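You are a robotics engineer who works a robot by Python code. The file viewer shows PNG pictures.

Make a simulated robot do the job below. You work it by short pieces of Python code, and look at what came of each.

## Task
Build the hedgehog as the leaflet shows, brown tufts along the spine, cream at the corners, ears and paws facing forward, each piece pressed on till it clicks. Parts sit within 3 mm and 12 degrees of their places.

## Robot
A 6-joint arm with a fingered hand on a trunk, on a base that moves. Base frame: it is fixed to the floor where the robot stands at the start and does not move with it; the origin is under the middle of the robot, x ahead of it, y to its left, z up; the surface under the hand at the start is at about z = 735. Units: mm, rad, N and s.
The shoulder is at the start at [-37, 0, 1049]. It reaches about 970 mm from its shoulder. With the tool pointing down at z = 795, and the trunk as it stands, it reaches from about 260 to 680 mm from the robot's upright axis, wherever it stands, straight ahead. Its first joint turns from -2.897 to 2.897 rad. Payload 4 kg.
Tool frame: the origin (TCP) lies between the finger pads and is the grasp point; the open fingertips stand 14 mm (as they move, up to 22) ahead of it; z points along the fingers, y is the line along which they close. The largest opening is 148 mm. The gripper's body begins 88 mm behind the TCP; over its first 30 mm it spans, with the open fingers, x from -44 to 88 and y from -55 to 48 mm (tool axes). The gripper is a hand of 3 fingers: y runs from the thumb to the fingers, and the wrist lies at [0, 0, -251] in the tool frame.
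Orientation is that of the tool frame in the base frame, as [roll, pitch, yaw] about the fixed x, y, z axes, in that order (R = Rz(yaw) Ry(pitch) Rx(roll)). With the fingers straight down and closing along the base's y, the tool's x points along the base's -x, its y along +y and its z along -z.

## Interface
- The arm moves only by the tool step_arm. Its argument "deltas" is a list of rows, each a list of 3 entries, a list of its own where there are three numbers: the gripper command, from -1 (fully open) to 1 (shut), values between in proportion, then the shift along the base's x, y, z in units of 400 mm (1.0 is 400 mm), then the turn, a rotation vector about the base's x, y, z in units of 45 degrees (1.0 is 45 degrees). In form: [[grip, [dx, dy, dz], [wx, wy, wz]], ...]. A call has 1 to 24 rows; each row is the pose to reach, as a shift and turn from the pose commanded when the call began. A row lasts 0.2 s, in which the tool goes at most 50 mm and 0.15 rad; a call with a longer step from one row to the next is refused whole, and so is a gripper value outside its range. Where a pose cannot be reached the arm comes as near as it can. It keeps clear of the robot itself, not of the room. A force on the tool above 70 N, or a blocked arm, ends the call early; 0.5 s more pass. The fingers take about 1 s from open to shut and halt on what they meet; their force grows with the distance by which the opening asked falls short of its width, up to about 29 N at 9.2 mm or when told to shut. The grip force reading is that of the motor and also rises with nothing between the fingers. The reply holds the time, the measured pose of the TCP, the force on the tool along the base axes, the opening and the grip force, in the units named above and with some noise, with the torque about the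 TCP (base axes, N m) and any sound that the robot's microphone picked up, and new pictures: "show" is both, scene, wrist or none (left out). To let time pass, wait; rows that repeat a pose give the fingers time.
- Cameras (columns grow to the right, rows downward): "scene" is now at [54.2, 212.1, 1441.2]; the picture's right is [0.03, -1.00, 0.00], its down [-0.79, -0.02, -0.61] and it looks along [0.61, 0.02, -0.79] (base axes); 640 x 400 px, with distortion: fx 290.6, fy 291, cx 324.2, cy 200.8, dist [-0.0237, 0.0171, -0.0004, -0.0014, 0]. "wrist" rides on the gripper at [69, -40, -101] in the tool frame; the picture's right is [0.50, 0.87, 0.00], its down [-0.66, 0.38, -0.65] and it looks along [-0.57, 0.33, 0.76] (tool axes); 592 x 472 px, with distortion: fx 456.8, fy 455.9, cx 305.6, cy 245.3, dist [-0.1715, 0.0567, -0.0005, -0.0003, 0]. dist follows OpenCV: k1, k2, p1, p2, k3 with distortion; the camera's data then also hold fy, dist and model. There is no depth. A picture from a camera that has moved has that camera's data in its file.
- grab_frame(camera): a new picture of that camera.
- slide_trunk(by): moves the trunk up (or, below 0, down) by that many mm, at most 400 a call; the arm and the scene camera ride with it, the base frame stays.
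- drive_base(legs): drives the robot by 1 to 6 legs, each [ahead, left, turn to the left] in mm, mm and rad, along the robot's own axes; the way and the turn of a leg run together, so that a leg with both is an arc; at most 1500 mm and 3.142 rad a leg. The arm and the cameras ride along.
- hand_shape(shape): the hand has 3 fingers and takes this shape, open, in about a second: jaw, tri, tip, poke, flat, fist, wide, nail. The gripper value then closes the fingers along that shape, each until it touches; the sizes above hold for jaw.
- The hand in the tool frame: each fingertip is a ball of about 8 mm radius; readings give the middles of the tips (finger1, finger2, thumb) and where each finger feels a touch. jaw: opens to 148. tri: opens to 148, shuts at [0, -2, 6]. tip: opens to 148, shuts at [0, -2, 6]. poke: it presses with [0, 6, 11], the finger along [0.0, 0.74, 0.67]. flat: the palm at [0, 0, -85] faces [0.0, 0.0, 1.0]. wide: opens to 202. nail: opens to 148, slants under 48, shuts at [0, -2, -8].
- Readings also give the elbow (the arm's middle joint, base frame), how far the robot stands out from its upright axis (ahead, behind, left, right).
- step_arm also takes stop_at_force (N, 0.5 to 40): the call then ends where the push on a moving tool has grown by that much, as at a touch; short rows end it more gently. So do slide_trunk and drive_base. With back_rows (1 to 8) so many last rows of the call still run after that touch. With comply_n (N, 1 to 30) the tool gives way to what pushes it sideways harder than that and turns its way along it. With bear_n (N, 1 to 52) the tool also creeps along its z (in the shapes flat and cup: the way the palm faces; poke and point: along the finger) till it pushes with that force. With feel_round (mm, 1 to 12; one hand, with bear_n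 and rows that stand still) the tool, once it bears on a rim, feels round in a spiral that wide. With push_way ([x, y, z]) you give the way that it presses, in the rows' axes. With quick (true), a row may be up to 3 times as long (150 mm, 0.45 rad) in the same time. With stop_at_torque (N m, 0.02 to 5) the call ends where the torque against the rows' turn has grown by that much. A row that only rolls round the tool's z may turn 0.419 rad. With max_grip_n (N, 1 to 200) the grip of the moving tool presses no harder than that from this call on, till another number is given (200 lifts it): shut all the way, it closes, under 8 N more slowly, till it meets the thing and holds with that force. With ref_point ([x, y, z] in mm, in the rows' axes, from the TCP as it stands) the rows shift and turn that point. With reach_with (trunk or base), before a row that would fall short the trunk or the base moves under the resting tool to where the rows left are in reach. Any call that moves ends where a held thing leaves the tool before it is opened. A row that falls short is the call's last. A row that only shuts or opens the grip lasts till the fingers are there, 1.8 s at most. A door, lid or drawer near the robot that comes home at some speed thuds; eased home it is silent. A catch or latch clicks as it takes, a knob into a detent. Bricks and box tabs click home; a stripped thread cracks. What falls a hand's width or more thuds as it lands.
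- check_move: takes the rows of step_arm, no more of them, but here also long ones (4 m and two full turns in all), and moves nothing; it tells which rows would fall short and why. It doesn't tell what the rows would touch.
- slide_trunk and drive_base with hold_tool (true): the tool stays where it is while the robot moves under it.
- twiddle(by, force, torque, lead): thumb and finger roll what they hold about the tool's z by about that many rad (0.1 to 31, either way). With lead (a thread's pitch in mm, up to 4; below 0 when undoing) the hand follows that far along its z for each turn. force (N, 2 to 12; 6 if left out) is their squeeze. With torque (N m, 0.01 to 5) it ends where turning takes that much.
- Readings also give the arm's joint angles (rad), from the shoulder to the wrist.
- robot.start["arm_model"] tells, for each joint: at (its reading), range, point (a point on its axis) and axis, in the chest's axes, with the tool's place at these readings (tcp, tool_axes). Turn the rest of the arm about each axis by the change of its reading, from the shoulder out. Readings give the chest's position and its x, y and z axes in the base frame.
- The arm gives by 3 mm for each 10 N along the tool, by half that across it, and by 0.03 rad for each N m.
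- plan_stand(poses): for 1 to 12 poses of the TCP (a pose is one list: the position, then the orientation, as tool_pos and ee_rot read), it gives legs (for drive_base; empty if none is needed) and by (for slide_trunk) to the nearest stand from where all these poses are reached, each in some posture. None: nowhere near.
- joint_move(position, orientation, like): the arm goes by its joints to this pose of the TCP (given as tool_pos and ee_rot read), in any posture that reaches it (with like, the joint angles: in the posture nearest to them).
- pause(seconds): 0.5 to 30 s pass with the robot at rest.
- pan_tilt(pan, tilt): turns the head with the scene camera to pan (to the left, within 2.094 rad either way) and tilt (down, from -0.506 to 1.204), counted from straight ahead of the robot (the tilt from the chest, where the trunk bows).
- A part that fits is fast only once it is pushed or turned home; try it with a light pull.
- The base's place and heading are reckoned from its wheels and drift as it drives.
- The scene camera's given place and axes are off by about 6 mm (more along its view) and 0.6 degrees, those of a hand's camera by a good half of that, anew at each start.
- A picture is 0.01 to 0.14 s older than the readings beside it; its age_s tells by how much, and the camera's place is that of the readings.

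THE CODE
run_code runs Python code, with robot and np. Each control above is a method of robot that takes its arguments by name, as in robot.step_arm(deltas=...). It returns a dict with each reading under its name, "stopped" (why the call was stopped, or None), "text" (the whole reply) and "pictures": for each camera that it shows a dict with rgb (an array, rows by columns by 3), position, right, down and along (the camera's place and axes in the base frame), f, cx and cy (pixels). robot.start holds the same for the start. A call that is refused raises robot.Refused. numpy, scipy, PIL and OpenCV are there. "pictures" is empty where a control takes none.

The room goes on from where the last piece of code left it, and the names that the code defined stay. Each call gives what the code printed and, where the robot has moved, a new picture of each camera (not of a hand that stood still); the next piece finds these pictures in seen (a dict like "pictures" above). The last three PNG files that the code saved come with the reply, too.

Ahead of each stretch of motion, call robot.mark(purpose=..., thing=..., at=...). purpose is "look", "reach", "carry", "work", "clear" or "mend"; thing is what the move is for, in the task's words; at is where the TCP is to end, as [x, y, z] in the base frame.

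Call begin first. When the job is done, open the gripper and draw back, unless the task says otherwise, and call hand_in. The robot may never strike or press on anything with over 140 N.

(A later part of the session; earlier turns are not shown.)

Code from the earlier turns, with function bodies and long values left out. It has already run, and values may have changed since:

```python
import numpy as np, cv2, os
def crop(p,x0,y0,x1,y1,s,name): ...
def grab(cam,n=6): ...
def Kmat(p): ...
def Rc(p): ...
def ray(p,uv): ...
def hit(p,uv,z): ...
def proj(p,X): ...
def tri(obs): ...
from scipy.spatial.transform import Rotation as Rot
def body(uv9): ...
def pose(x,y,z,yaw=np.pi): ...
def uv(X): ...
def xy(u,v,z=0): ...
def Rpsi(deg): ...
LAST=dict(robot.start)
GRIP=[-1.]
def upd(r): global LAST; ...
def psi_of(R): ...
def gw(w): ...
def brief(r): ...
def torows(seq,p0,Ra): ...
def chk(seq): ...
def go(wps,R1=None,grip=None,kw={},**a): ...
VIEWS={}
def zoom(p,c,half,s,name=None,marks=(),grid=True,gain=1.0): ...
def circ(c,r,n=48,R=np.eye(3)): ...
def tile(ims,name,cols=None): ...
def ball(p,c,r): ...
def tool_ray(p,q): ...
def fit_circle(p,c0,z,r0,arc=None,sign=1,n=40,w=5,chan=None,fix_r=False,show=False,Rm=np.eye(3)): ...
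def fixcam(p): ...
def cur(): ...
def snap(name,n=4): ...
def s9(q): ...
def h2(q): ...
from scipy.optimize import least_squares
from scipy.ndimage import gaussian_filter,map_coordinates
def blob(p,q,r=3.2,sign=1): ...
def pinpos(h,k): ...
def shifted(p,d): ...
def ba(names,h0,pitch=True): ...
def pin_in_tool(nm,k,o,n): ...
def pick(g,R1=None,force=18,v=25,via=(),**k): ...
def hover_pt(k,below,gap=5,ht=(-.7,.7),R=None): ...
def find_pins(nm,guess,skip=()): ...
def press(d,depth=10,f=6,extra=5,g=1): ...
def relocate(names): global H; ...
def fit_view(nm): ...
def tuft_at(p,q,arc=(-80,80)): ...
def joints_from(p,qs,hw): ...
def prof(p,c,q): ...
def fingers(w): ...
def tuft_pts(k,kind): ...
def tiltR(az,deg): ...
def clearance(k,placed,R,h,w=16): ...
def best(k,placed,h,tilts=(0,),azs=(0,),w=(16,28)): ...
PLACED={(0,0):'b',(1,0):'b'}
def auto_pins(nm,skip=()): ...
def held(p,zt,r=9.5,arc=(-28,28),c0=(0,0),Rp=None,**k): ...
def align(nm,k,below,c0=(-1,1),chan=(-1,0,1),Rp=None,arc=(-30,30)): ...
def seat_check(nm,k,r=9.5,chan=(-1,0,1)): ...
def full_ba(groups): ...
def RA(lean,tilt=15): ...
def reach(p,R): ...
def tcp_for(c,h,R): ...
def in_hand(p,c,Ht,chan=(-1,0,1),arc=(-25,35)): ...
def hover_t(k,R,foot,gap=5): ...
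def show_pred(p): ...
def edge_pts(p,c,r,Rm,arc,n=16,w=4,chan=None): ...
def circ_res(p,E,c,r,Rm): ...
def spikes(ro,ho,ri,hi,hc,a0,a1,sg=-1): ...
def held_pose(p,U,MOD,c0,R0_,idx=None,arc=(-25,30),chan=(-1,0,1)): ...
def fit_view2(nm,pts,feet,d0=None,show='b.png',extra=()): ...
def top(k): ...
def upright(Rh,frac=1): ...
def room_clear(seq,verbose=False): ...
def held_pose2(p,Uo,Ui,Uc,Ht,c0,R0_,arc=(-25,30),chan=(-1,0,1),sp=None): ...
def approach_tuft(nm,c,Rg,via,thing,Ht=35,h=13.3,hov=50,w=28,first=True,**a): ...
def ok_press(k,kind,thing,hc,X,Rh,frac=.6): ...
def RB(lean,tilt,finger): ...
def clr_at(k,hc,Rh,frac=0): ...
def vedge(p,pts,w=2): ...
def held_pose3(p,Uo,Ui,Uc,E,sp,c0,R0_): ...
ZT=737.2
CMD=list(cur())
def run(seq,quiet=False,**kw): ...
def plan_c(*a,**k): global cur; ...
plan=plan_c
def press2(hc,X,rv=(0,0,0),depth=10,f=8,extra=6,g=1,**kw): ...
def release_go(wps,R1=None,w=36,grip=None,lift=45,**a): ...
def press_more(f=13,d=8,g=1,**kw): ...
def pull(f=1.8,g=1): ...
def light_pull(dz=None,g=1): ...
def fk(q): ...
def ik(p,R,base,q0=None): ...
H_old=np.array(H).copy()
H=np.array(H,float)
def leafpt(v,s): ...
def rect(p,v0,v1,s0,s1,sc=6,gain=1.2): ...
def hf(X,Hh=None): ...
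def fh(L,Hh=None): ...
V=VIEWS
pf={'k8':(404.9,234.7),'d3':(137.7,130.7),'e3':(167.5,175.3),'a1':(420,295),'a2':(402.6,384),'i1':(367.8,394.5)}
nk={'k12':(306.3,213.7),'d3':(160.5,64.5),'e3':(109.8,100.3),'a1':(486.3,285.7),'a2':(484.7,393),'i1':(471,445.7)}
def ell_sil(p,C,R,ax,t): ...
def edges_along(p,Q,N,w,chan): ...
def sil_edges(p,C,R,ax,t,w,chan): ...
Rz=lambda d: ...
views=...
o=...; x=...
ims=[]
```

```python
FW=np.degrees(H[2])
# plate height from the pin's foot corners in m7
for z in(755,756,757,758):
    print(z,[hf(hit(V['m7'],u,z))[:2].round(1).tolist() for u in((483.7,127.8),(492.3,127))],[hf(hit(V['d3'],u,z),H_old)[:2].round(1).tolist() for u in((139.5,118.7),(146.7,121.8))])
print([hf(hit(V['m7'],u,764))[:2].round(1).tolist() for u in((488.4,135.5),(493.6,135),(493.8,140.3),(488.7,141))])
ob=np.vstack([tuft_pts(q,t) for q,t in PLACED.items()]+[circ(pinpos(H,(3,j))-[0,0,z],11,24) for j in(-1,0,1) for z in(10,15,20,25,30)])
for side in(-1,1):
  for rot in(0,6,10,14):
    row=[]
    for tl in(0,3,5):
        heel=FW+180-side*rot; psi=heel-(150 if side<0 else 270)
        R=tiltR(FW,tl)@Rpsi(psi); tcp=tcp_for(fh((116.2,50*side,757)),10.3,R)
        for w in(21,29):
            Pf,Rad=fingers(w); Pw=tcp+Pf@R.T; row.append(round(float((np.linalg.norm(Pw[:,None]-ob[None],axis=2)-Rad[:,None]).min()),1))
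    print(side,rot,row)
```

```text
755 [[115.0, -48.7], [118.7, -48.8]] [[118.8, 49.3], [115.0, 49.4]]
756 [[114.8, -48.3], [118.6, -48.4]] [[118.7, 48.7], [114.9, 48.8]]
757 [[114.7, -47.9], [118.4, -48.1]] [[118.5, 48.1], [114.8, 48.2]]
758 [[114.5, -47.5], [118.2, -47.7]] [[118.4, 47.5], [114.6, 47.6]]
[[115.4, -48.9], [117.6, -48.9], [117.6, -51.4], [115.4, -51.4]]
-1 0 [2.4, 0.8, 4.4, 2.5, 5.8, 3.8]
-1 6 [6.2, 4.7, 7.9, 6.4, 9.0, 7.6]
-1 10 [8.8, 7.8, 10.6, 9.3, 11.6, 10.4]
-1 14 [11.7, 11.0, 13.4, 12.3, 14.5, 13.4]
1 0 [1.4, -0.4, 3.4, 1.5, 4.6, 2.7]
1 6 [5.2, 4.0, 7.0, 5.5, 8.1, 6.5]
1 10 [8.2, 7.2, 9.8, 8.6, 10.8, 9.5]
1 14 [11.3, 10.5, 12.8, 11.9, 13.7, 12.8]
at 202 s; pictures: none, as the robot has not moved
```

```python
dH=np.r_[(H-H_old)[:2],0]
yaw1=-86.5; pw=np.array([625.0,604.8,ZT])+dH-2*Rz(yaw1)[:,0]
Rg=Rpsi(yaw1+180+8-150); g=tcp_for(pw,10.3,Rg); print(g,psi_of(Rg))
p0,Ra=CMD[0].copy(),CMD[1].copy(); away=1.2*Rz(225)[:,0]
g0=GRIP[0]; GRIP[0]=gw(27); CMD[0]=p0+away
seq=[(gw(27),p0+away,Ra)]+plan([p0+away*2+[0,0,85],np.r_[g[:2]-[40,35],880],g+[0,0,45]],Rg,gw(40),v=45,round_=60,rot_span=(.17,.92),grip_span=(.4,.8))
GRIP[0]=g0; CMD[0]=p0
cl=room_clear(seq); t=chk(seq); print(np.array([s[1] for s in seq]).round()); print(ik(g,Rg,LAST['robot x, y, heading']))
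assert cl>20 and 'fall short' not in t
robot.mark(purpose='clear',thing='cream tuft',at=list(seq[5][1]))
robot.mark(purpose='reach',thing='paw',at=list(g)); r=run(seq)
P=snap('n1'); zoom(P,proj(P,pw+[0,0,7])[0],55,8,'a.png',gain=1.3,marks=[proj(P,ell_sil(P,pw+Rz(yaw1)@[2,0,7],Rz(yaw1),(12.5,9.5,7.3),np.linspace(0,6.28,60)))])
```

```text
[624.03 610.19 753.5 ] -48.50000000000001
{'fingers-leaf': 62, 'fingers-sill': 59, 'hand-leaf': 77, 'hand-sill': 39, 'fore-sill': 71}
35 rows; every row is in reach
[[344. 351. 844.]
 [344. 350. 847.]
 [343. 350. 857.]
 [343. 350. 872.]
 [343. 350. 887.]
 [345. 352. 902.]
 [352. 358. 915.]
 [362. 368. 920.]
 [373. 378. 922.]
 [385. 389. 921.]
 [396. 399. 918.]
 [407. 410. 916.]
 [418. 420. 914.]
 [429. 430. 912.]
 [440. 441. 909.]
 [451. 451. 907.]
 [463. 462. 905.]
 [474. 472. 902.]
 [485. 482. 900.]
 [496. 493. 898.]
 [507. 503. 896.]
 [518. 514. 893.]
 [529. 524. 891.]
 [541. 535. 889.]
 [552. 545. 886.]
 [562. 555. 882.]
 [573. 565. 876.]
 [583. 574. 868.]
 [592. 582. 859.]
 [600. 589. 847.]
 [606. 595. 835.]
 [613. 600. 822.]
 [619. 606. 809.]
 [623. 609. 801.]
 [624. 610. 798.]]
(array([-0.33,  1.24,  0.  ,  0.46, -0.06,  1.27, -0.14]), 0.0)
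209.4 | [623.8, 609.8, 799.3] | wrist_for [0.7, -0.1, -0.1] | moment [-0.02, -0.01, 0.01] | gripper_w 39.7 | finger_fo 0.0 | fingertip [[24.6, 13.6, 5.3], [-24.3, 13.9, 6.6], [0.1, -27.6, 6.1]] | joint ang [-0.335, 1.182, 0.0, 0.45, -0.058, 1.339, -0.15] | psi -48.4 z [-0.     0.003 -1.   ]
   >> None ["joints allow a turn about the tool's z of: [3.142, -2.793]", 'stops so far: 1']
   e [-0.23 -0.39  0.8 ]
at 209 s; pictures: scene, wrist, a.png
```

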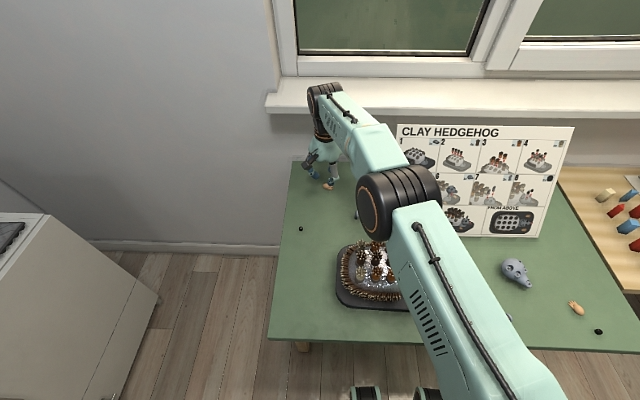

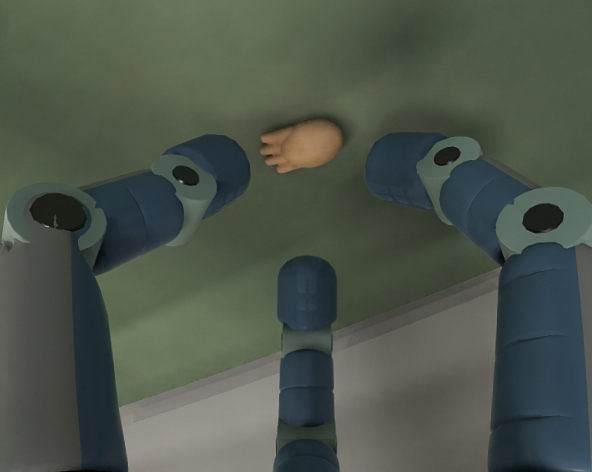

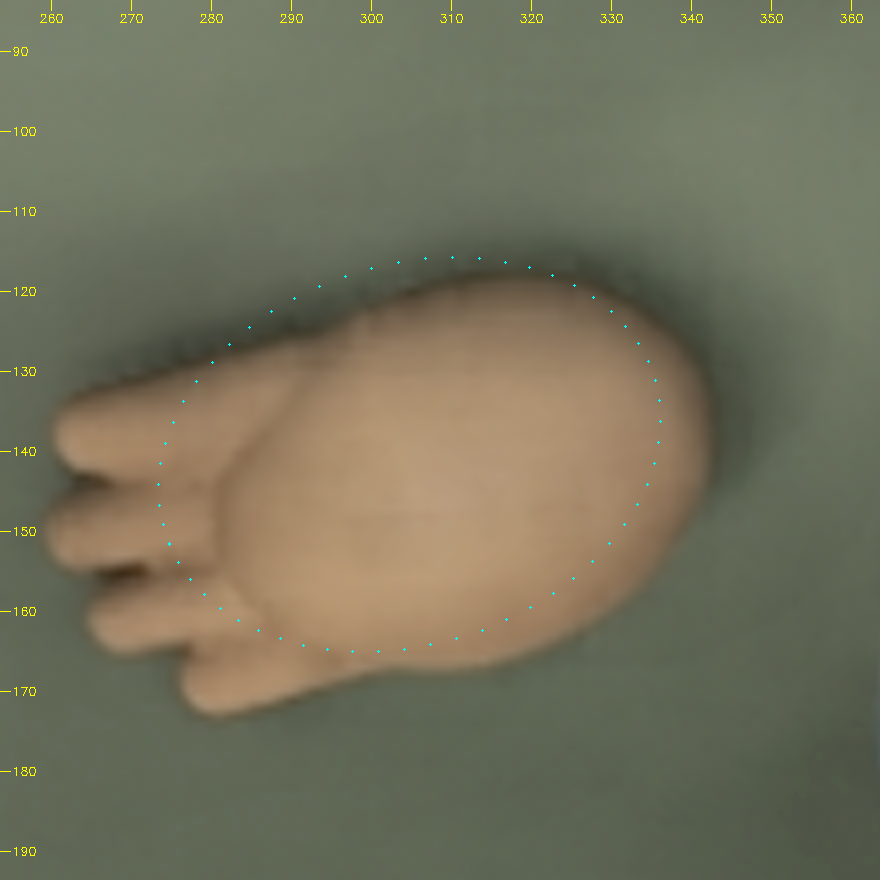

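```python
def chroma(p):
    im=gaussian_filter(p['rgb'].astype(float),(.5,.5,0)); c=(im[...,0]-im[...,1])/(im.sum(2)+25)*1000
    q=dict(p); q['rgb']=np.dstack([c,c,c]); return q
PAW=np.array([12.5,9.5,7.3,7.0, 18.3,8.0,21.0,2.8,2.7,2.2])  # a b c zc, outer toe x y, inner toe x y, toe z, toe r
def paw_parts(m):
    return [((2,0,m[3]),m[:3])]+[((x_,y_,m[8]),(m[9],)*3) for x_,y_ in((m[4],m[5]),(m[6],m[7]),(m[6],-m[7]),(m[4],-m[5]))]
def paw_pts(p,o,R,m,ts): return [proj(p,ell_sil(p,o+R@np.array(c),R,ax,t)) for (c,ax),t in zip(paw_parts(m),ts)]
ARC=lambda a,b,n:np.radians(np.linspace(a,b,n))
def paw_edges(p,o,R,m,ts,w):
    pc=chroma(p); return [sil_edges(pc,o+R@np.array(c),R,ax,t,w if i==0 else min(w,2.5),(-1,0,0)) for i,((c,ax),t) in enumerate(zip(paw_parts(m),ts))]
def paw_res(p,o,R,m,ts,Es): return np.concatenate([((Q-E)*N).sum(1) for Q,(E,N) in zip(paw_pts(p,o,R,m,ts),Es)])
ts=[ARC(95,265,36)]+[ARC(-45,45,5)]*4
def init_from(p,cpx,toes):
    C=hit(p,cpx,ZT+7); Tt=np.array([hit(p,u,ZT+2.7) for u in toes]); d=Tt.mean(0)-C; y=np.degrees(np.arctan2(d[1],d[0])); o=C-Rz(y)@[2,0,7]
    print([(Rz(y).T@(t-o))[:2].round(1).tolist() for t in Tt]); return [o[0],o[1],y]
vs=['n1','d1','m1']
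x=np.r_[PAW,init_from(P,(311.5,142),[(265.5,138),(264,149.5),(269.5,160.5),(281,168.3)]),init_from(V['d1'],(185.5,305.5),[(165,281.5),(157,285),(153.5,291),(155,298)]),init_from(V['m1'],(248.5,311),[(258.5,295),(264.5,297.5),(268.5,301.5),(270,307)])]
for it in range(5):
    Es=[paw_edges(V[n],np.r_[x[10+3*i:12+3*i],ZT],Rz(x[12+3*i]),x[:10],ts,[4,3,2,2,2][it]) for i,n in enumerate(vs)]
    fr=lambda y:np.r_[np.concatenate([paw_res(V[n],np.r_[y[10+3*i:12+3*i],ZT],Rz(y[12+3*i]),y[:10],ts,Es[i]) for i,n in enumerate(vs)])/.3,(y[:10]-PAW)/np.array([1,1,1,1,1,1,1,1,.4,.2])]
    o=least_squares(fr,x,loss='soft_l1'); x=o.x
print(x,np.std(o.fun))
full=[ARC(0,360,70)]+[ARC(0,360,14)]*4
tile([zoom(V[n],proj(V[n],np.r_[x[10+3*i:12+3*i],ZT+6]+Rz(x[12+3*i])@[6,0,0])[0],(50,35,25)[i],(7,10,14)[i],gain=1.5,marks=paw_pts(V[n],np.r_[x[10+3*i:12+3*i],ZT],Rz(x[12+3*i]),x[:10],full)) for i,n in enumerate(vs)],'a.png',2)
```

```text
[[18.6, -7.3], [21.6, -3.0], [22.0, 2.5], [19.4, 7.8]]
[[17.9, -8.1], [21.0, -3.0], [21.3, 2.9], [18.7, 8.2]]
[[18.4, 7.7], [21.2, 2.9], [21.3, -2.4], [18.5, -8.2]]
[ 12.46   9.42   8.77   6.15  18.73   7.48  21.5    2.56   2.76   2.25 626.16 612.47 -85.81 624.87 606.44 -84.22 407.62 -58.03  28.78] 0.8072412402927654
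at 209 s; pictures: a.png
```

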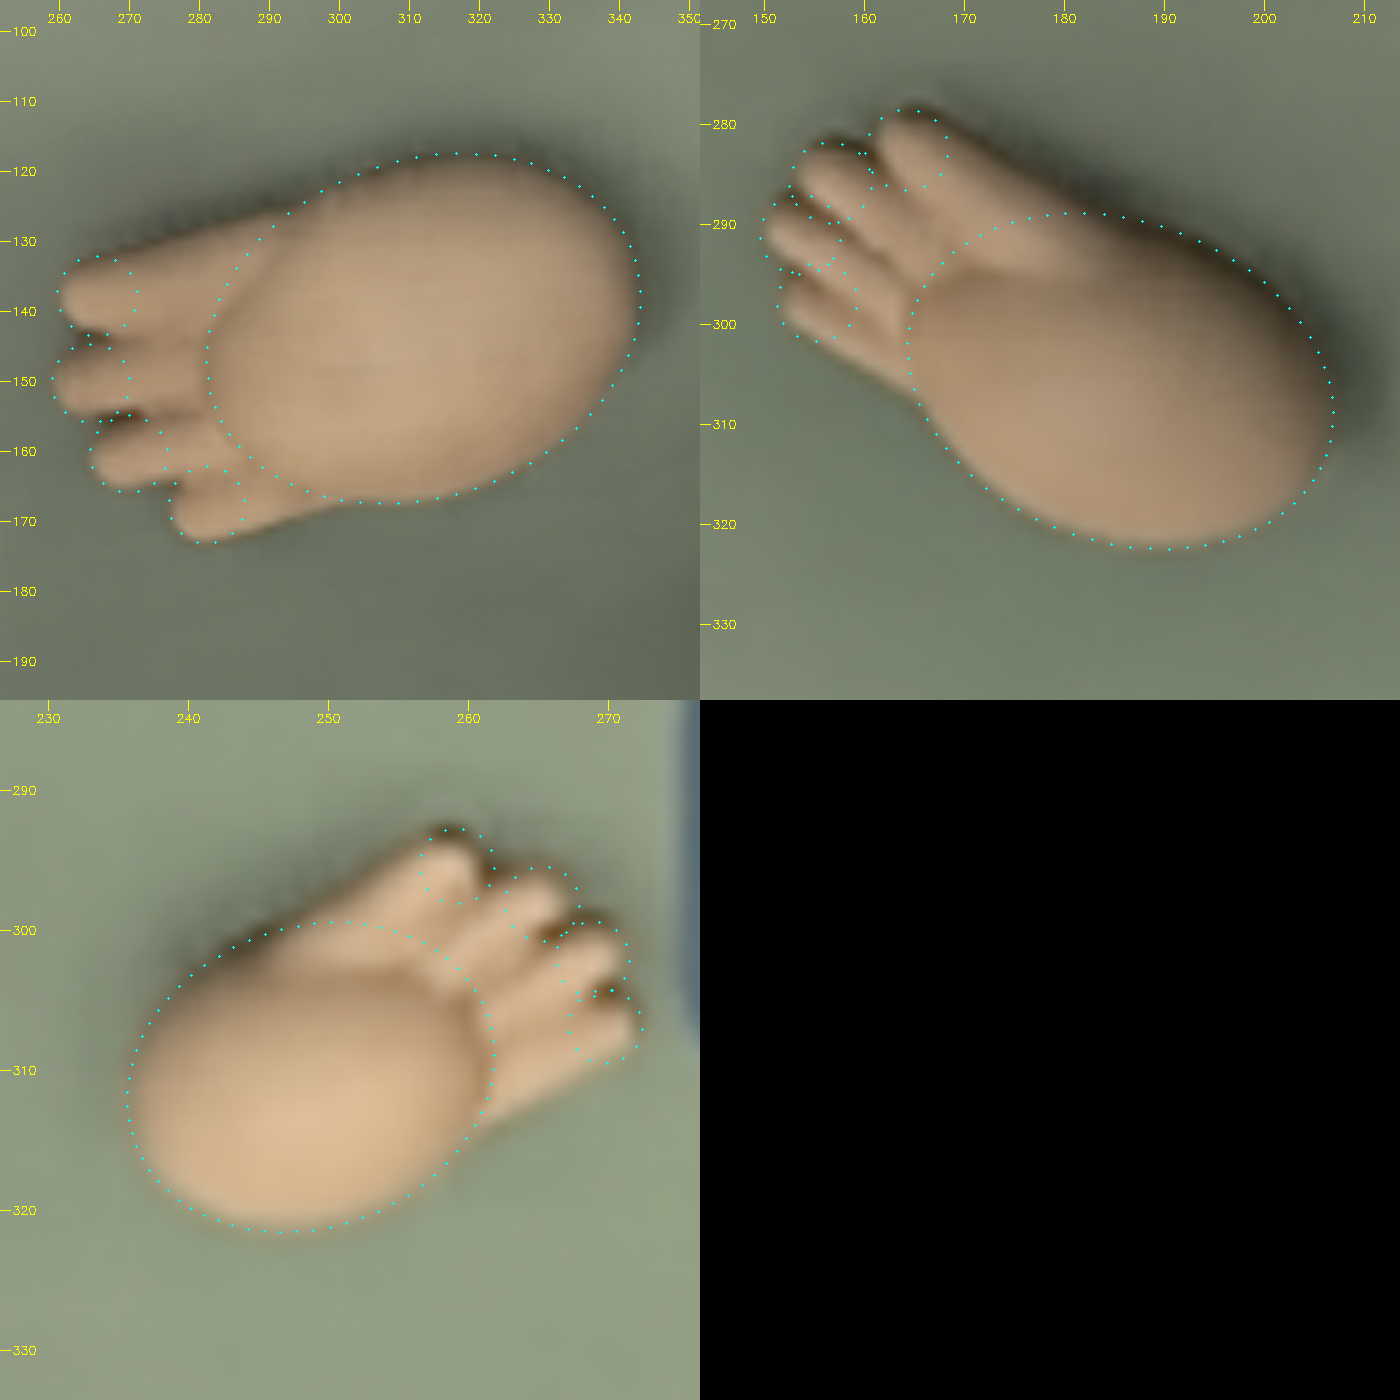

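```python
PAW=x[:10].copy(); pw=np.r_[x[10:12],ZT]; yaw1=x[12]; PAW2=(np.r_[x[16:18],ZT],x[18])
Rg=Rpsi(yaw1+180+8-150); g=tcp_for(pw,10,Rg); e=np.array(LAST['tool_pos'])-CMD[0]
robot.mark(purpose='reach',thing='paw',at=list(g))
seq=plan([g-e+[0,0,20],g-e],Rg,gw(31),v=18,round_=15,grip_span=(0,.6),rot_span=(0,.5)); r=run(seq,stop_at_force=4)
P=snap('n2'); print(np.array(r['tool_pos'])-g)
zoom(P,(300,215),75,6,'a.png',gain=1.5,marks=paw_pts(P,pw,Rz(yaw1),PAW,full))
```

```text
211.7 | [624.3, 613.6, 753.9] | wrist_for [0.0, 0.0, -0.3] | moment [0.0, -0.05, 0.02] | gripper_w 31.4 | finger_fo 0.1 | fingertip [[19.5, 11.7, 5.4], [-19.3, 12.1, 5.6], [0.0, -23.4, 5.7]] | joint ang [-0.333, 1.354, 0.0, 0.23, -0.056, 1.388, -0.162] | psi -47.9 z [-0.001  0.002 -1.   ]
   >> None ["joints allow a turn about the tool's z of: [3.142, -2.793]", 'stops so far: 1']
   e [-2.09  0.74  1.5 ]
[-1.86  1.13  0.7 ]
at 212 s; pictures: scene, wrist, a.png
```

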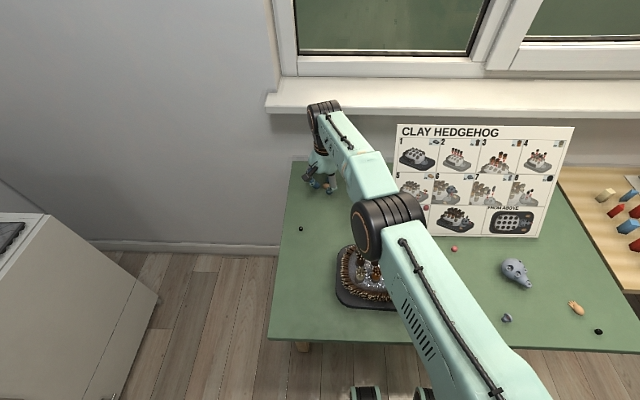

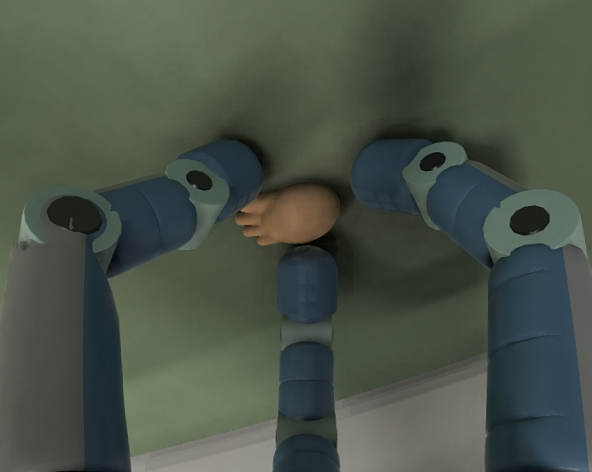

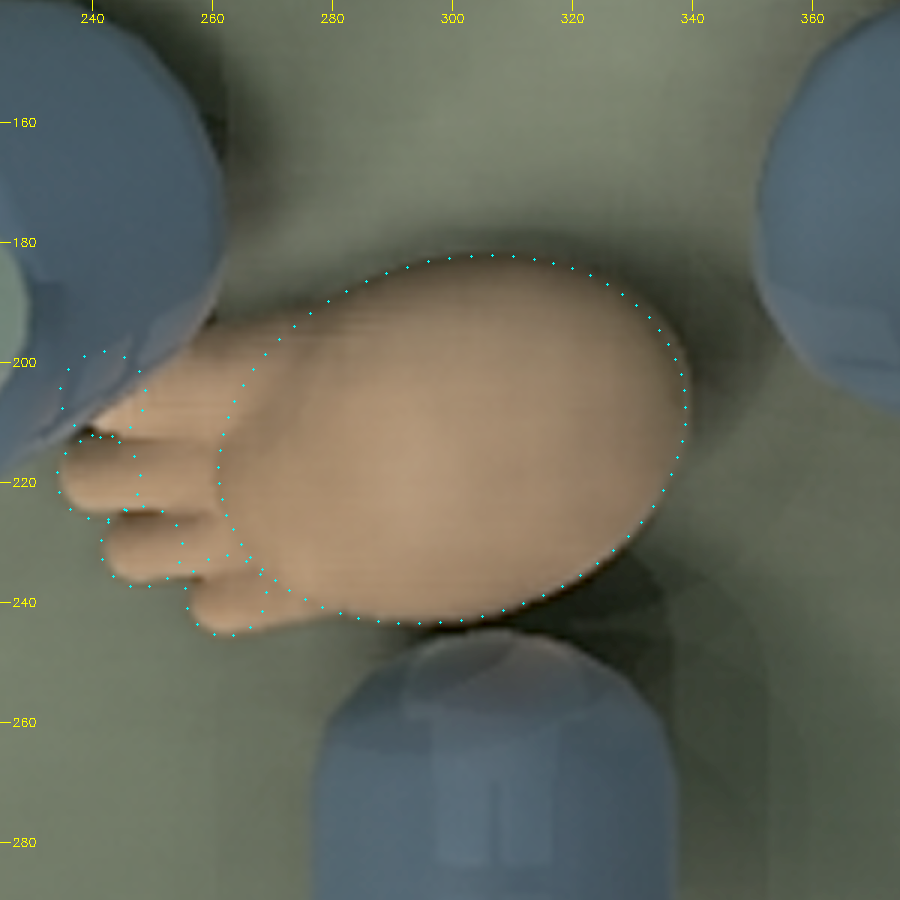

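```python
d=g-np.array(LAST['tool_pos']); d[2]-=.3
robot.mark(purpose='reach',thing='paw',at=list(g))
r=run([(GRIP[0],CMD[0]+d,CMD[1]),(1,CMD[0]+d,CMD[1])],max_grip_n=15)
P=snap('n3'); print(np.array(r['tool_pos'])-g)
zoom(P,(300,215),75,6,'a.png',gain=1.5,marks=paw_pts(P,pw,Rz(yaw1),PAW,full))
```

```text
212.9 | [626.8, 611.0, 752.0] | wrist_for [-0.3, 0.3, 1.1] | moment [0.0, 0.01, 0.0] | gripper_w 15.3 | finger_fo 14.8 | fingertip [[13.3, 7.4, 4.8], [-12.2, 7.1, 6.1], [0.5, -13.8, 4.0]] | joint ang [-0.332, 1.342, 0.0, 0.255, -0.056, 1.375, -0.164] | psi -47.9 z [-0.001  0.002 -1.   ]
   >> None ['touch: [[8.8, 4.4, 7.7], [-7.9, 3.3, 7.4], [-1.4, -9.7, 7.4]]', "joints allow a turn about the tool's z of: [0.0, 0.0]", 'stops so far: 1']
   e [-1.46 -0.74  0.6 ]
[ 0.64 -1.47 -1.2 ]
at 213 s; pictures: scene, wrist, a.png
```

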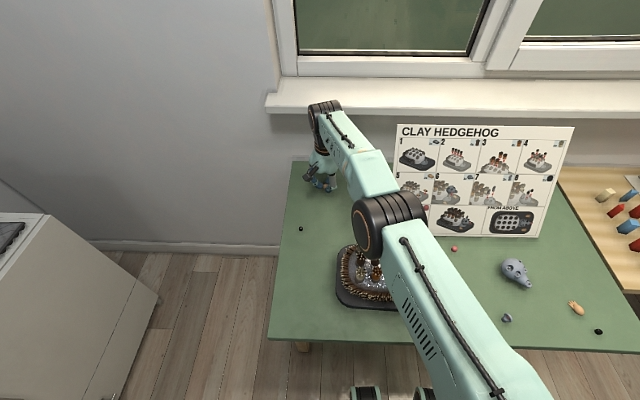

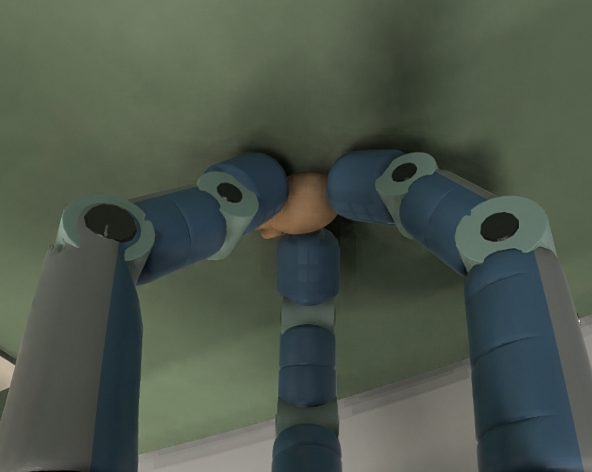

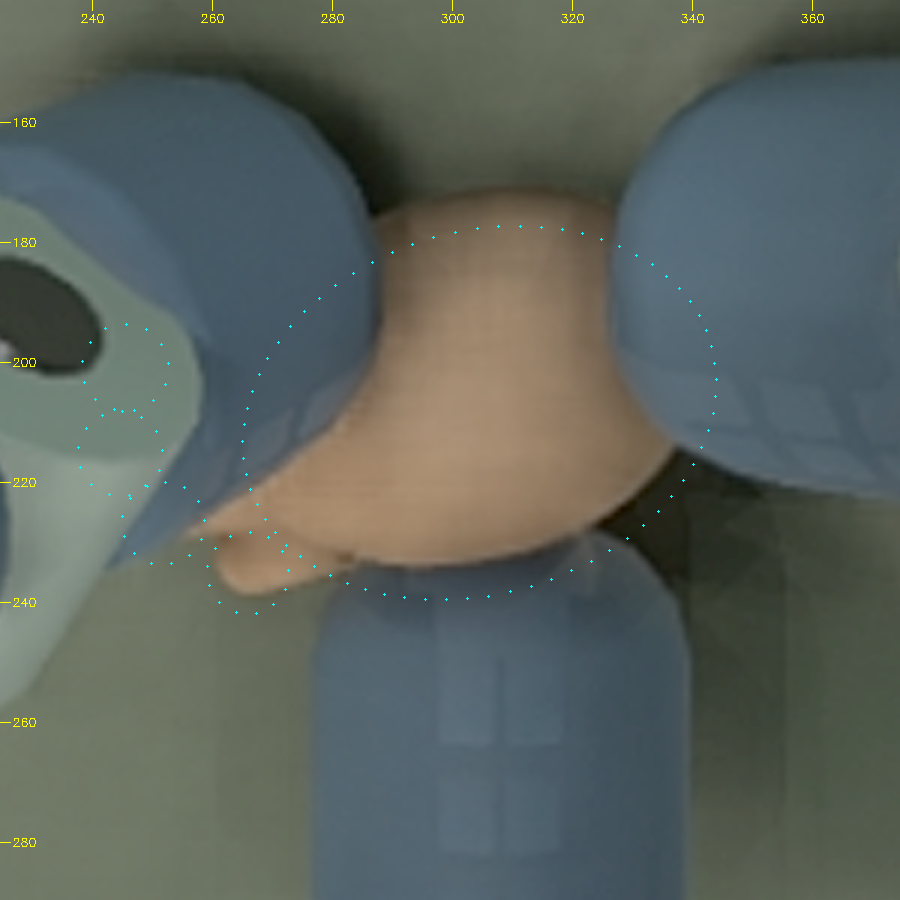

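```python
def sil_res(p,C,R,ax,E):
    """signed distance (px) of image points E from the outline of an ellipsoid"""
    ax=np.array(ax,float); o=R.T@(p['position']-C)/ax; D=(np.array([ray(p,e) for e in E])@R)/ax; D/=np.linalg.norm(D,axis=1)[:,None]
    m=o-(D@o)[:,None]*D; r_=np.linalg.norm(m,axis=1); n=m/r_[:,None]; return (r_-1)/np.linalg.norm(n/ax,axis=1)*456/np.linalg.norm(p['position']-C)
def refine(p,E,ctr,w=2,chan=(-1,0,0),pc=None):
    E=np.array(E,float); N=E-np.array(ctr); N/=np.linalg.norm(N,axis=1)[:,None]; return edges_along(chroma(p) if pc is None else pc,E,N,w,chan)[0]
def paw_hand(p,o0,R0_,Ed,toes,sig=(2,2,.3,.01,.01,.1),name='a.png',ref=True):
    Ed=refine(p,Ed,proj(p,o0+R0_@[2,0,6])[0]) if ref else np.array(Ed); Et=[(i,refine(p,E,ctr,1.5)) for i,ctr,E in toes]; pr=paw_parts(PAW)
    def res(y):
        R=Rot.from_rotvec(y[3:]).as_matrix()@R0_; o=o0+y[:3]+R0_@[0,0,7]-R@[0,0,7]
        return np.r_[sil_res(p,o+R@pr[0][0],R,pr[0][1],Ed)/.3,np.concatenate([sil_res(p,o+R@pr[i][0],R,pr[i][1],E) for i,E in Et])/.3,y/np.array(sig)]
    s=least_squares(res,np.zeros(6),x_scale=[1,1,1,.05,.05,.05],loss='soft_l1'); y=s.x; R=Rot.from_rotvec(y[3:]).as_matrix()@R0_; o=o0+y[:3]+R0_@[0,0,7]-R@[0,0,7]
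    print('hole',o,'tool',p['Rt'].T@(o-p['tcp']),'yaw %.1f'%np.degrees(np.arctan2(R[1,0],R[0,0])),'axis',R[:,2].round(3),'rms %.2f'%np.std(s.fun))
    zoom(p,(300,205),60,8,name,gain=1.5,marks=paw_pts(p,o,R,PAW,full)+[[e] for e in Ed]+[[e] for i,E in Et for e in E]); return o,R
Ed=[(291,174),(297,172.3),(303,171),(309,170.5),(315,170.7),(321,172),(288,233.3),(295,233.8),(302,233.5),(309,232.5),(316,230),(323,227),(329,222.5),(334,217.5)]
toes=[(1,(267,232.5),[(260.7,232),(261.7,235),(264,237.3),(267,238.5),(270,238.3)])]
hc,Rh=paw_hand(P,pw,Rz(yaw1),Ed,toes)
```

```text
hole [623.48 613.32 738.19] tool [ 3.79 -0.52 14.24] yaw -83.3 axis [-0.01  0.01  1.  ] rms 1.30
at 213 s; pictures: a.png
```

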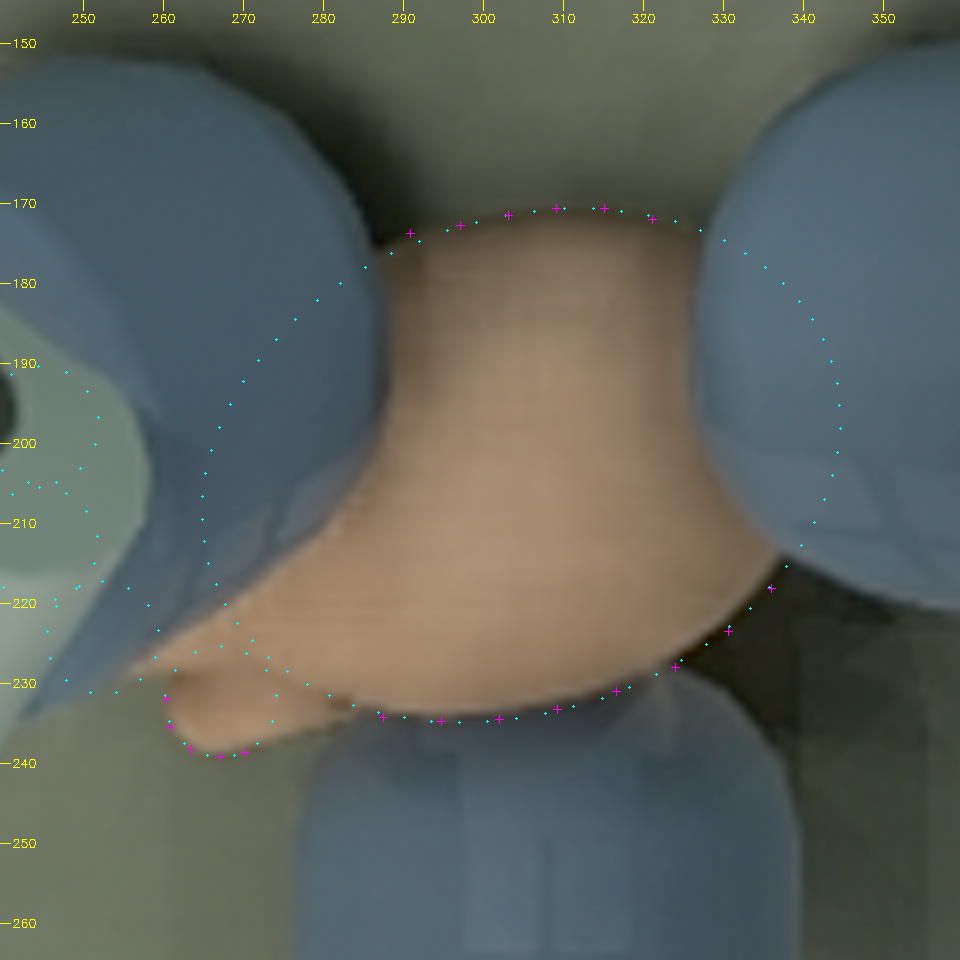

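```python
hc,Rh=paw_hand(P,pw,Rz(yaw1),Ed,toes,sig=(3,3,.003,.0005,.0005,.1))
HT=(P['Rt'].T@(hc-P['tcp']),P['Rt'].T@Rh)     # hole and part axes in the tool frame
def tool_for(X,Rpart,HT): R=Rpart@HT[1].T; return np.array(X)-R@HT[0],R
PN=fh((116.2,-50,764)); tg,Rp=tool_for(PN+[0,0,17],Rz(FW),HT); print(tg,psi_of(Rp),ik(tg,Rp,LAST['robot x, y, heading']))
seq=plan([CMD[0]+[-12,-12,130],xy(215,130,915),np.r_[tg[:2]+4*Rz(FW)[:2,0],900],tg],Rp,None,v=45,round_=70)
def tuft_clear(seq,w=16,extra=None):
    ob=np.vstack([tuft_pts(q,t) for q,t in PLACED.items()]+([] if extra is None else [extra])); Pf,Rad=fingers(w)
    Pf=np.vstack([Pf,[[69,-40,-105]],[[0,0,-110]],[[0,0,8]]]); Rad=np.r_[Rad,22,45,14]
    return [int((np.linalg.norm((p+Pf@R.T)[:,None]-ob[None],axis=2)-Rad[:,None]).min()) for g_,p,R in seq]
cl=room_clear(seq); tc=tuft_clear(seq); print(tc); t=chk(seq)
assert cl>20 and min(tc)>6 and 'fall short' not in t
robot.mark(purpose='carry',thing='paw',at=list(tg)); r=run(seq)
P=snap('n4'); o=P['tcp']+P['Rt']@HT[0]
zoom(P,(300,190),70,7,'a.png',gain=1.5,marks=paw_pts(P,o,P['Rt']@HT[1],PAW,full)+[proj(P,circ(PN,1,10))])
```

```text
hole [624.06 612.86 737.2 ] tool [ 3.05 -0.4  15.23] yaw -82.4 axis [-0.  0.  1.] rms 1.42
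[344.83 282.   796.22] -45.097549846625256 (array([ 0.07,  0.28,  0.  ,  2.41,  0.05,  0.28, -0.67]), 0.0)
{'fingers-leaf': 44, 'fingers-sill': 51, 'hand-leaf': 60, 'hand-sill': 35, 'fore-sill': 46}
[199, 200, 199, 189, 167, 141, 115, 90, 66, 51, 43, 36, 39, 36, 15, 6, 6]
17 rows; every row is in reach
Traceback (most recent call last):
  File "code125", line 11, in <module>
    assert cl>20 and min(tc)>6 and 'fall short' not in t
           ^^^^^^^^^^^^^^^^^^^^^^^^^^^^^^^^^^^^^^^^^^^^^
AssertionError
at 213 s; pictures: scene, wrist, a.png
```

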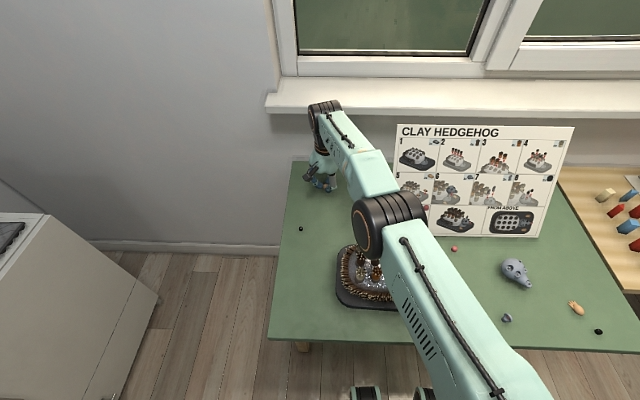

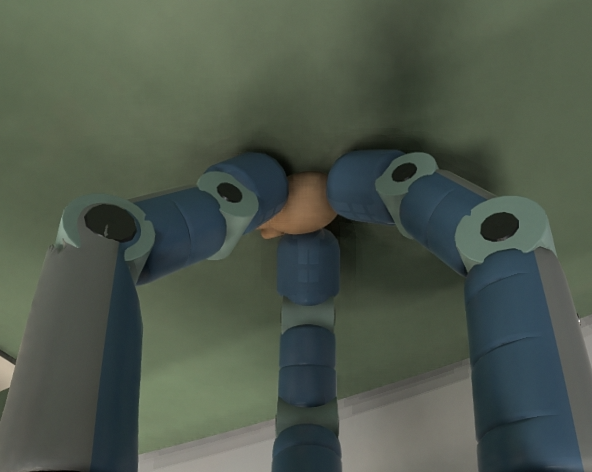

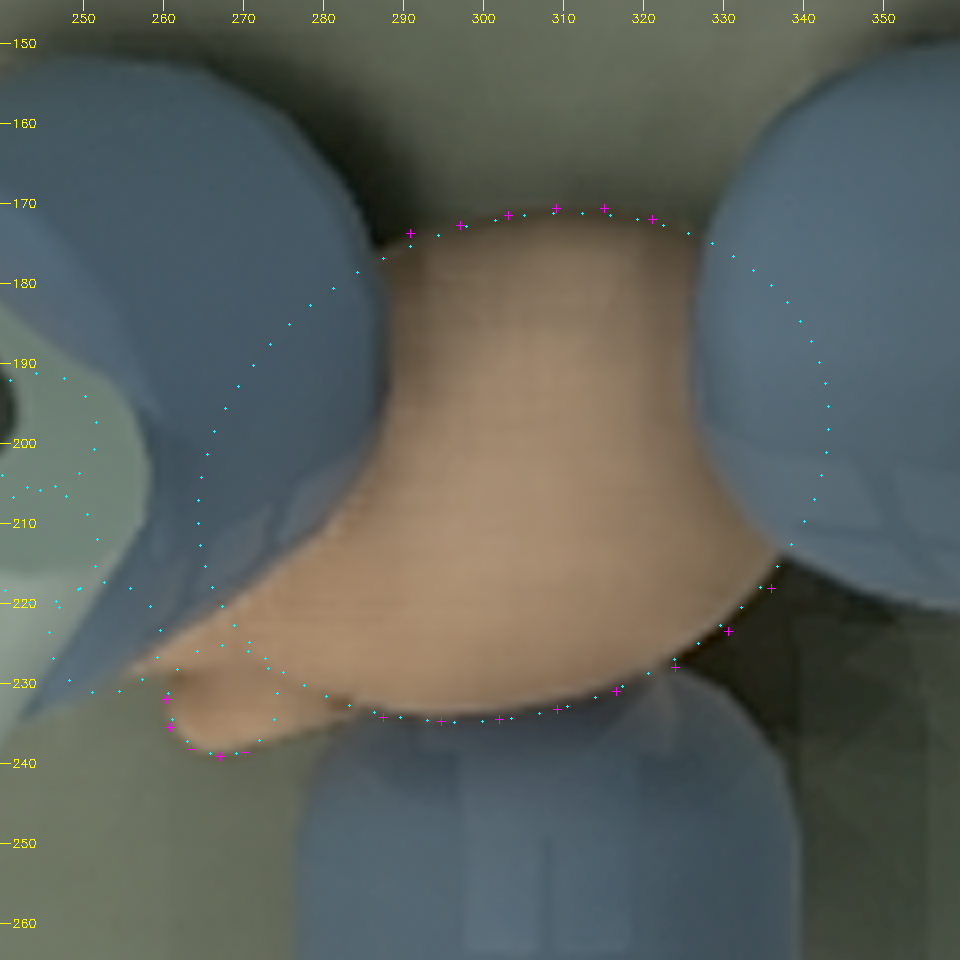

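```python
seq=plan([CMD[0]+[-12,-12,130],xy(215,125,915),np.r_[tg[:2]+16*Rz(FW-30)[:2,0],895],tg+np.r_[6*Rz(FW-30)[:2,0],25],tg],Rp,None,v=42,round_=70)
cl=room_clear(seq); tc=tuft_clear(seq); print(tc); t=chk(seq)
assert cl>20 and min(tc)>=5 and 'fall short' not in t
robot.mark(purpose='carry',thing='paw',at=list(tg)); r=run(seq)
P=snap('n4'); o=P['tcp']+P['Rt']@HT[0]
zoom(P,(300,190),70,7,'a.png',gain=1.5,marks=paw_pts(P,o,P['Rt']@HT[1],PAW,full)+[proj(P,circ(PN,1,10))])
```

```text
{'fingers-leaf': 41, 'fingers-sill': 51, 'hand-leaf': 59, 'hand-sill': 35, 'fore-sill': 46}
[199, 200, 199, 191, 172, 148, 122, 100, 77, 58, 48, 42, 36, 47, 41, 20, 7, 6]
18 rows; every row is in reach
216.9 | [343.5, 283.8, 797.4] | wrist_for [-0.3, -0.5, 0.0] | moment [-0.02, 0.0, 0.0] | gripper_w 14.5 | finger_fo 10.8 | fingertip [[6.3, 3.6, 1.6], [-8.9, 5.0, 3.5], [-0.4, -11.5, 4.2]] | joint ang [0.063, 0.278, 0.0, 2.398, 0.063, 0.288, -0.668] | psi -45.3 z [-0.001  0.006 -1.   ]
   >> None ['touch: [[6.3, 1.3, 8.7], [-10.0, 0.6, 13.3], [-2.7, -10.9, 11.6]]', "joints allow a turn about the tool's z of: [3.665, -2.269]", 'stops so far: 1']
   e [-1.33  1.8   1.18]
at 217 s; pictures: scene, wrist, a.png
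```

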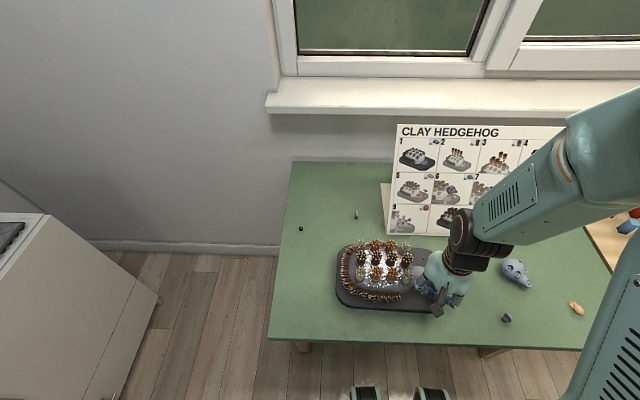

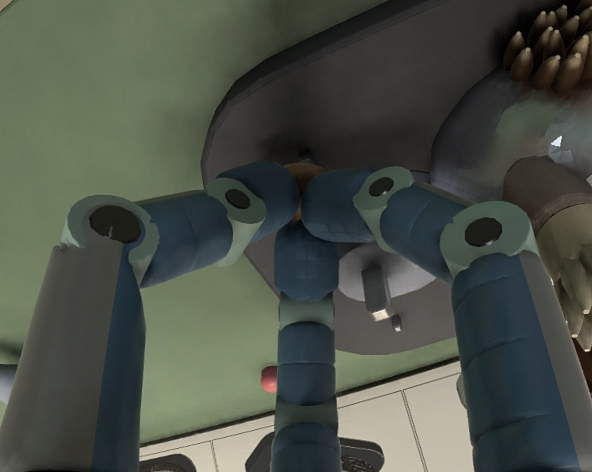

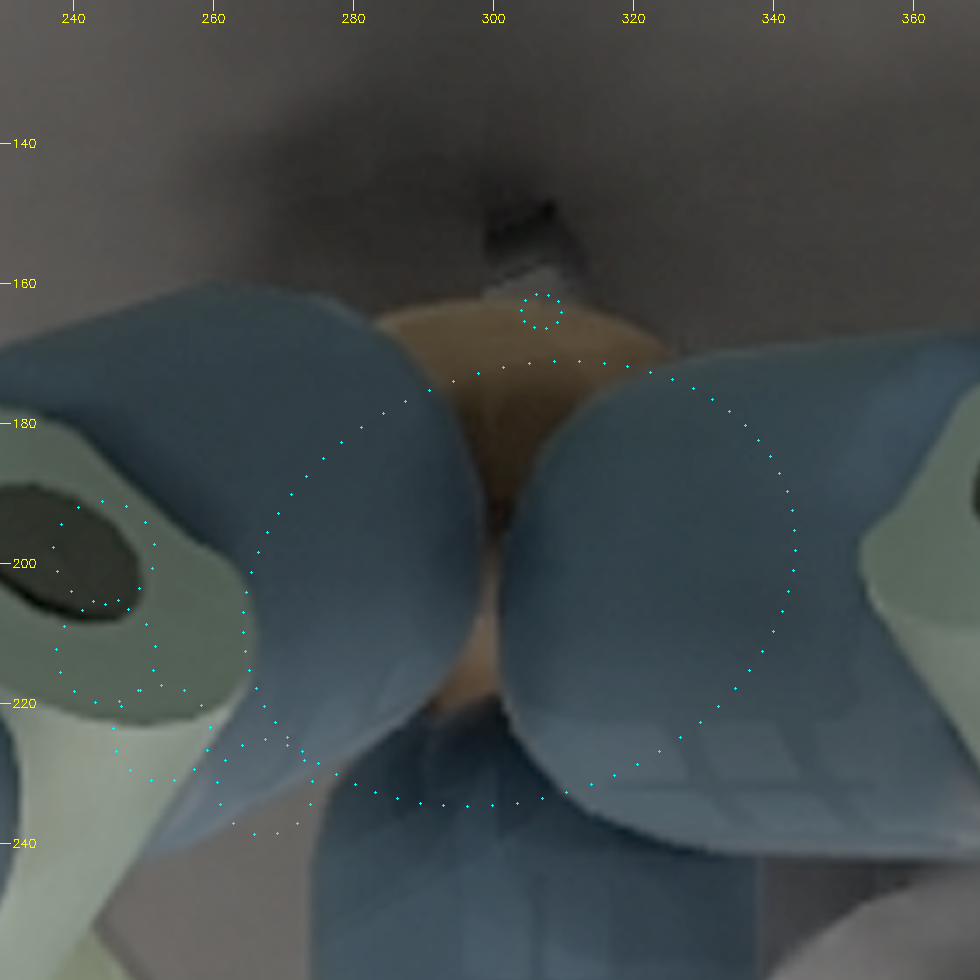

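```python
P2=snap('n5',2); S=grab('scene',3)
q=proj(S,LAST['tool_pos'])[0]
tile([zoom(P2,(300,195),50,8,gain=2.0),zoom(S,q,25,16,gain=1.5)],'a.png',2)
print(np.abs(P2['rgb'].astype(int)-P['rgb'])[150:240,270:340].mean())
print(LAST['text'])
```

```text
1.8736507936507936
clock: 216.9
tool_pos: [343.5, 283.8, 797.4]
ee_rot: [3.138, -0.005, 2.351]
wrist_force: [-0.3, -0.5, 0.0]
moment: [-0.02, 0.0, 0.0]
gripper_width: 14.5
finger_force: 10.8
shape: tip
fingertips: [[6.3, 3.6, 1.6], [-8.9, 5.0, 3.5], [-0.4, -11.5, 4.2]]
touch: [[6.3, 1.3, 8.7], [-10.0, 0.6, 13.3], [-2.7, -10.9, 11.6]]
joint angles: [0.063, 0.278, 0.0, 2.398, 0.063, 0.288, -0.668]
elbow: [206.8, 263.5, 1366.4]
joints allow a turn about the tool's z of: [3.665, -2.269]
trunk travel left (down, up): [-200.0, 117.0]
robot x, y, heading: [54.0, 232.7, 0.232]
stands out: [349.0, 309.0, 332.0, 260.0]
chest position: [-13.6, 218.3, 1054.6]
chest axes: [[0.9571, 0.228, -0.1788], [-0.2318, 0.9728, 0.0], [0.174, 0.0415, 0.9839]]
head pan, tilt: [0.028, 0.918]
stops so far: 1
at 217 s; pictures: a.png
```

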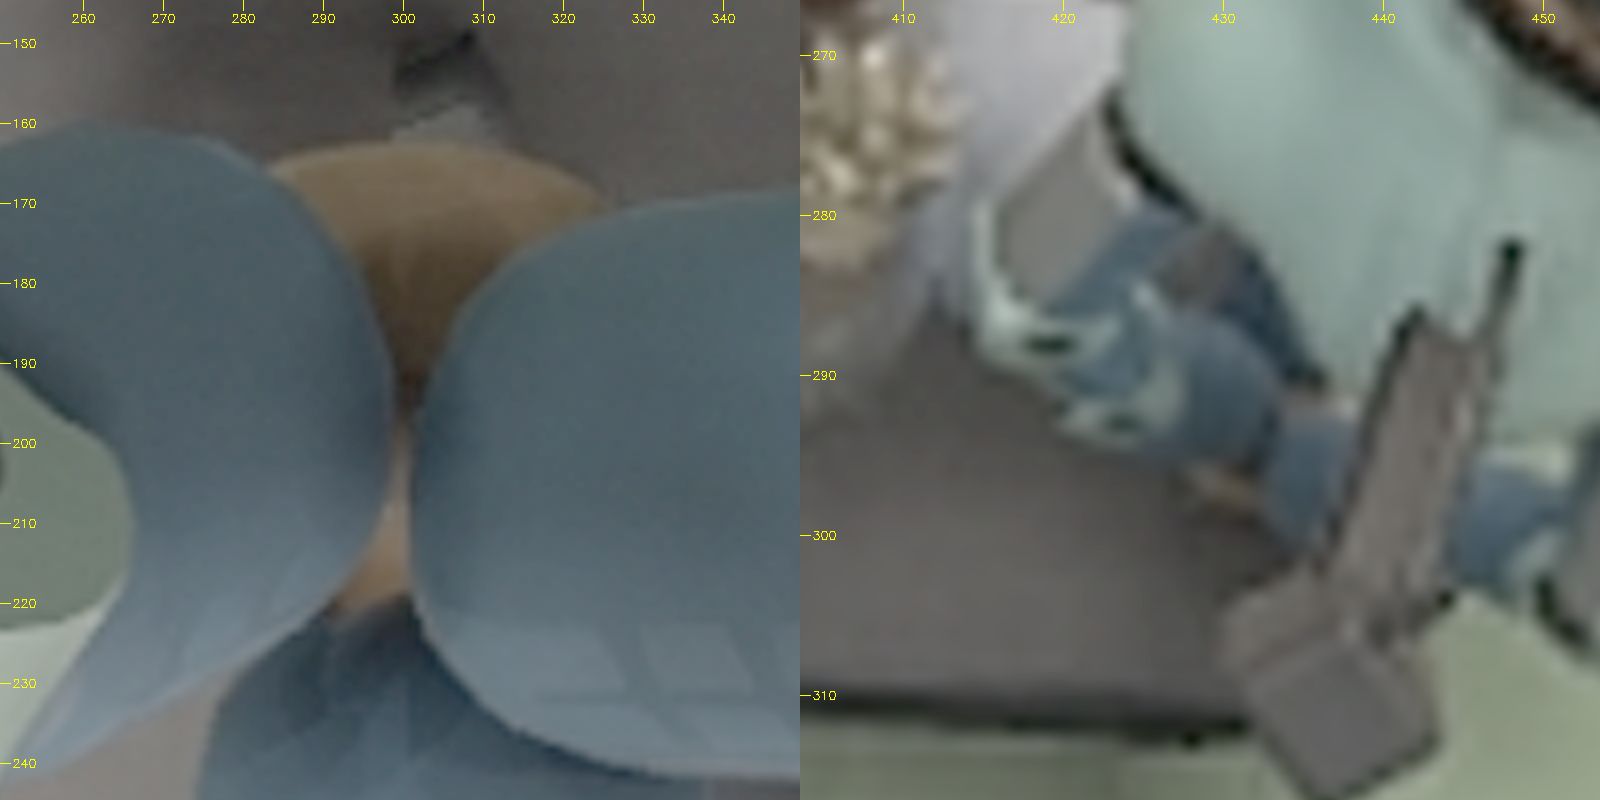

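```python
sp=fh((196,-54,ZT)); tg=np.r_[sp[:2],ZT+27]
robot.mark(purpose='mend',thing='paw',at=list(np.r_[sp[:2],ZT+19]))
seq=plan([np.r_[sp[:2],CMD[0][2]+1],tg],None,None,v=22,round_=22); print(np.array([hf(s[1]) for s in seq]).round())
r=run(seq)
if not r['stopped']:
    r=run([(1,CMD[0]-[0,0,z],CMD[1]) for z in(3,6,8,10,12)],stop_at_force=2)
P=snap('n6'); zoom(P,(300,195),70,7,'a.png',gain=1.7)
```

```text
[[122. -48. 796.]
 [133. -49. 796.]
 [152. -51. 797.]
 [170. -52. 797.]
 [188. -53. 794.]
 [196. -54. 779.]
 [196. -54. 768.]
 [196. -54. 764.]]
218.9 | [352.5, 203.4, 764.9] | wrist_for [0.2, 0.9, -0.6] | moment [0.01, 0.02, 0.01] | gripper_w 14.6 | finger_fo 10.3 | fingertip [[6.3, 3.6, 1.6], [-8.9, 5.0, 3.5], [-0.4, -11.5, 4.2]] | joint ang [0.295, 0.386, 0.0, 2.379, 0.257, 0.209, -1.096] | psi -45.0 z [-0.     0.001 -1.   ]
   >> None ['touch: [[6.1, 0.8, 9.1], [-9.7, 0.8, 12.5], [-2.5, -10.5, 12.0]]', "joints allow a turn about the tool's z of: [4.189, -1.92]", 'stops so far: 1']
   e [-0.41 -1.31  0.7 ]
220.1 | [352.8, 203.6, 758.4] | wrist_for [-0.5, 0.8, 1.8] | moment [-0.05, -0.03, -0.01] | gripper_w 13.4 | finger_fo 12.9 | fingertip [[6.3, 3.6, 1.6], [-8.9, 5.0, 3.5], [0.3, -11.3, 3.6]] | joint ang [0.295, 0.403, 0.0, 2.379, 0.272, 0.194, -1.11] | psi -45.0 z [-0.    -0.002 -1.   ]
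   >> stopped in row 4: the force on the tool changed by as much as was asked; the commanded pose now lies on the row's line, as far along as the tool got ['touch: [[5.6, 0.5, 9.7], [-10.5, 1.1, 13.1], [-1.8, -11.0, 12.1]]', "joints allow a turn about the tool's z of: [4.189, -1.92]", 'stops so far: 1', "stopped in row 4: the force on the tool changed by as much as was asked; the commanded pose now lies on the row's line, as far along as the tool got"]
   e [-0.11 -1.11  0.  ]
at 220 s; pictures: scene, wrist, a.png
```

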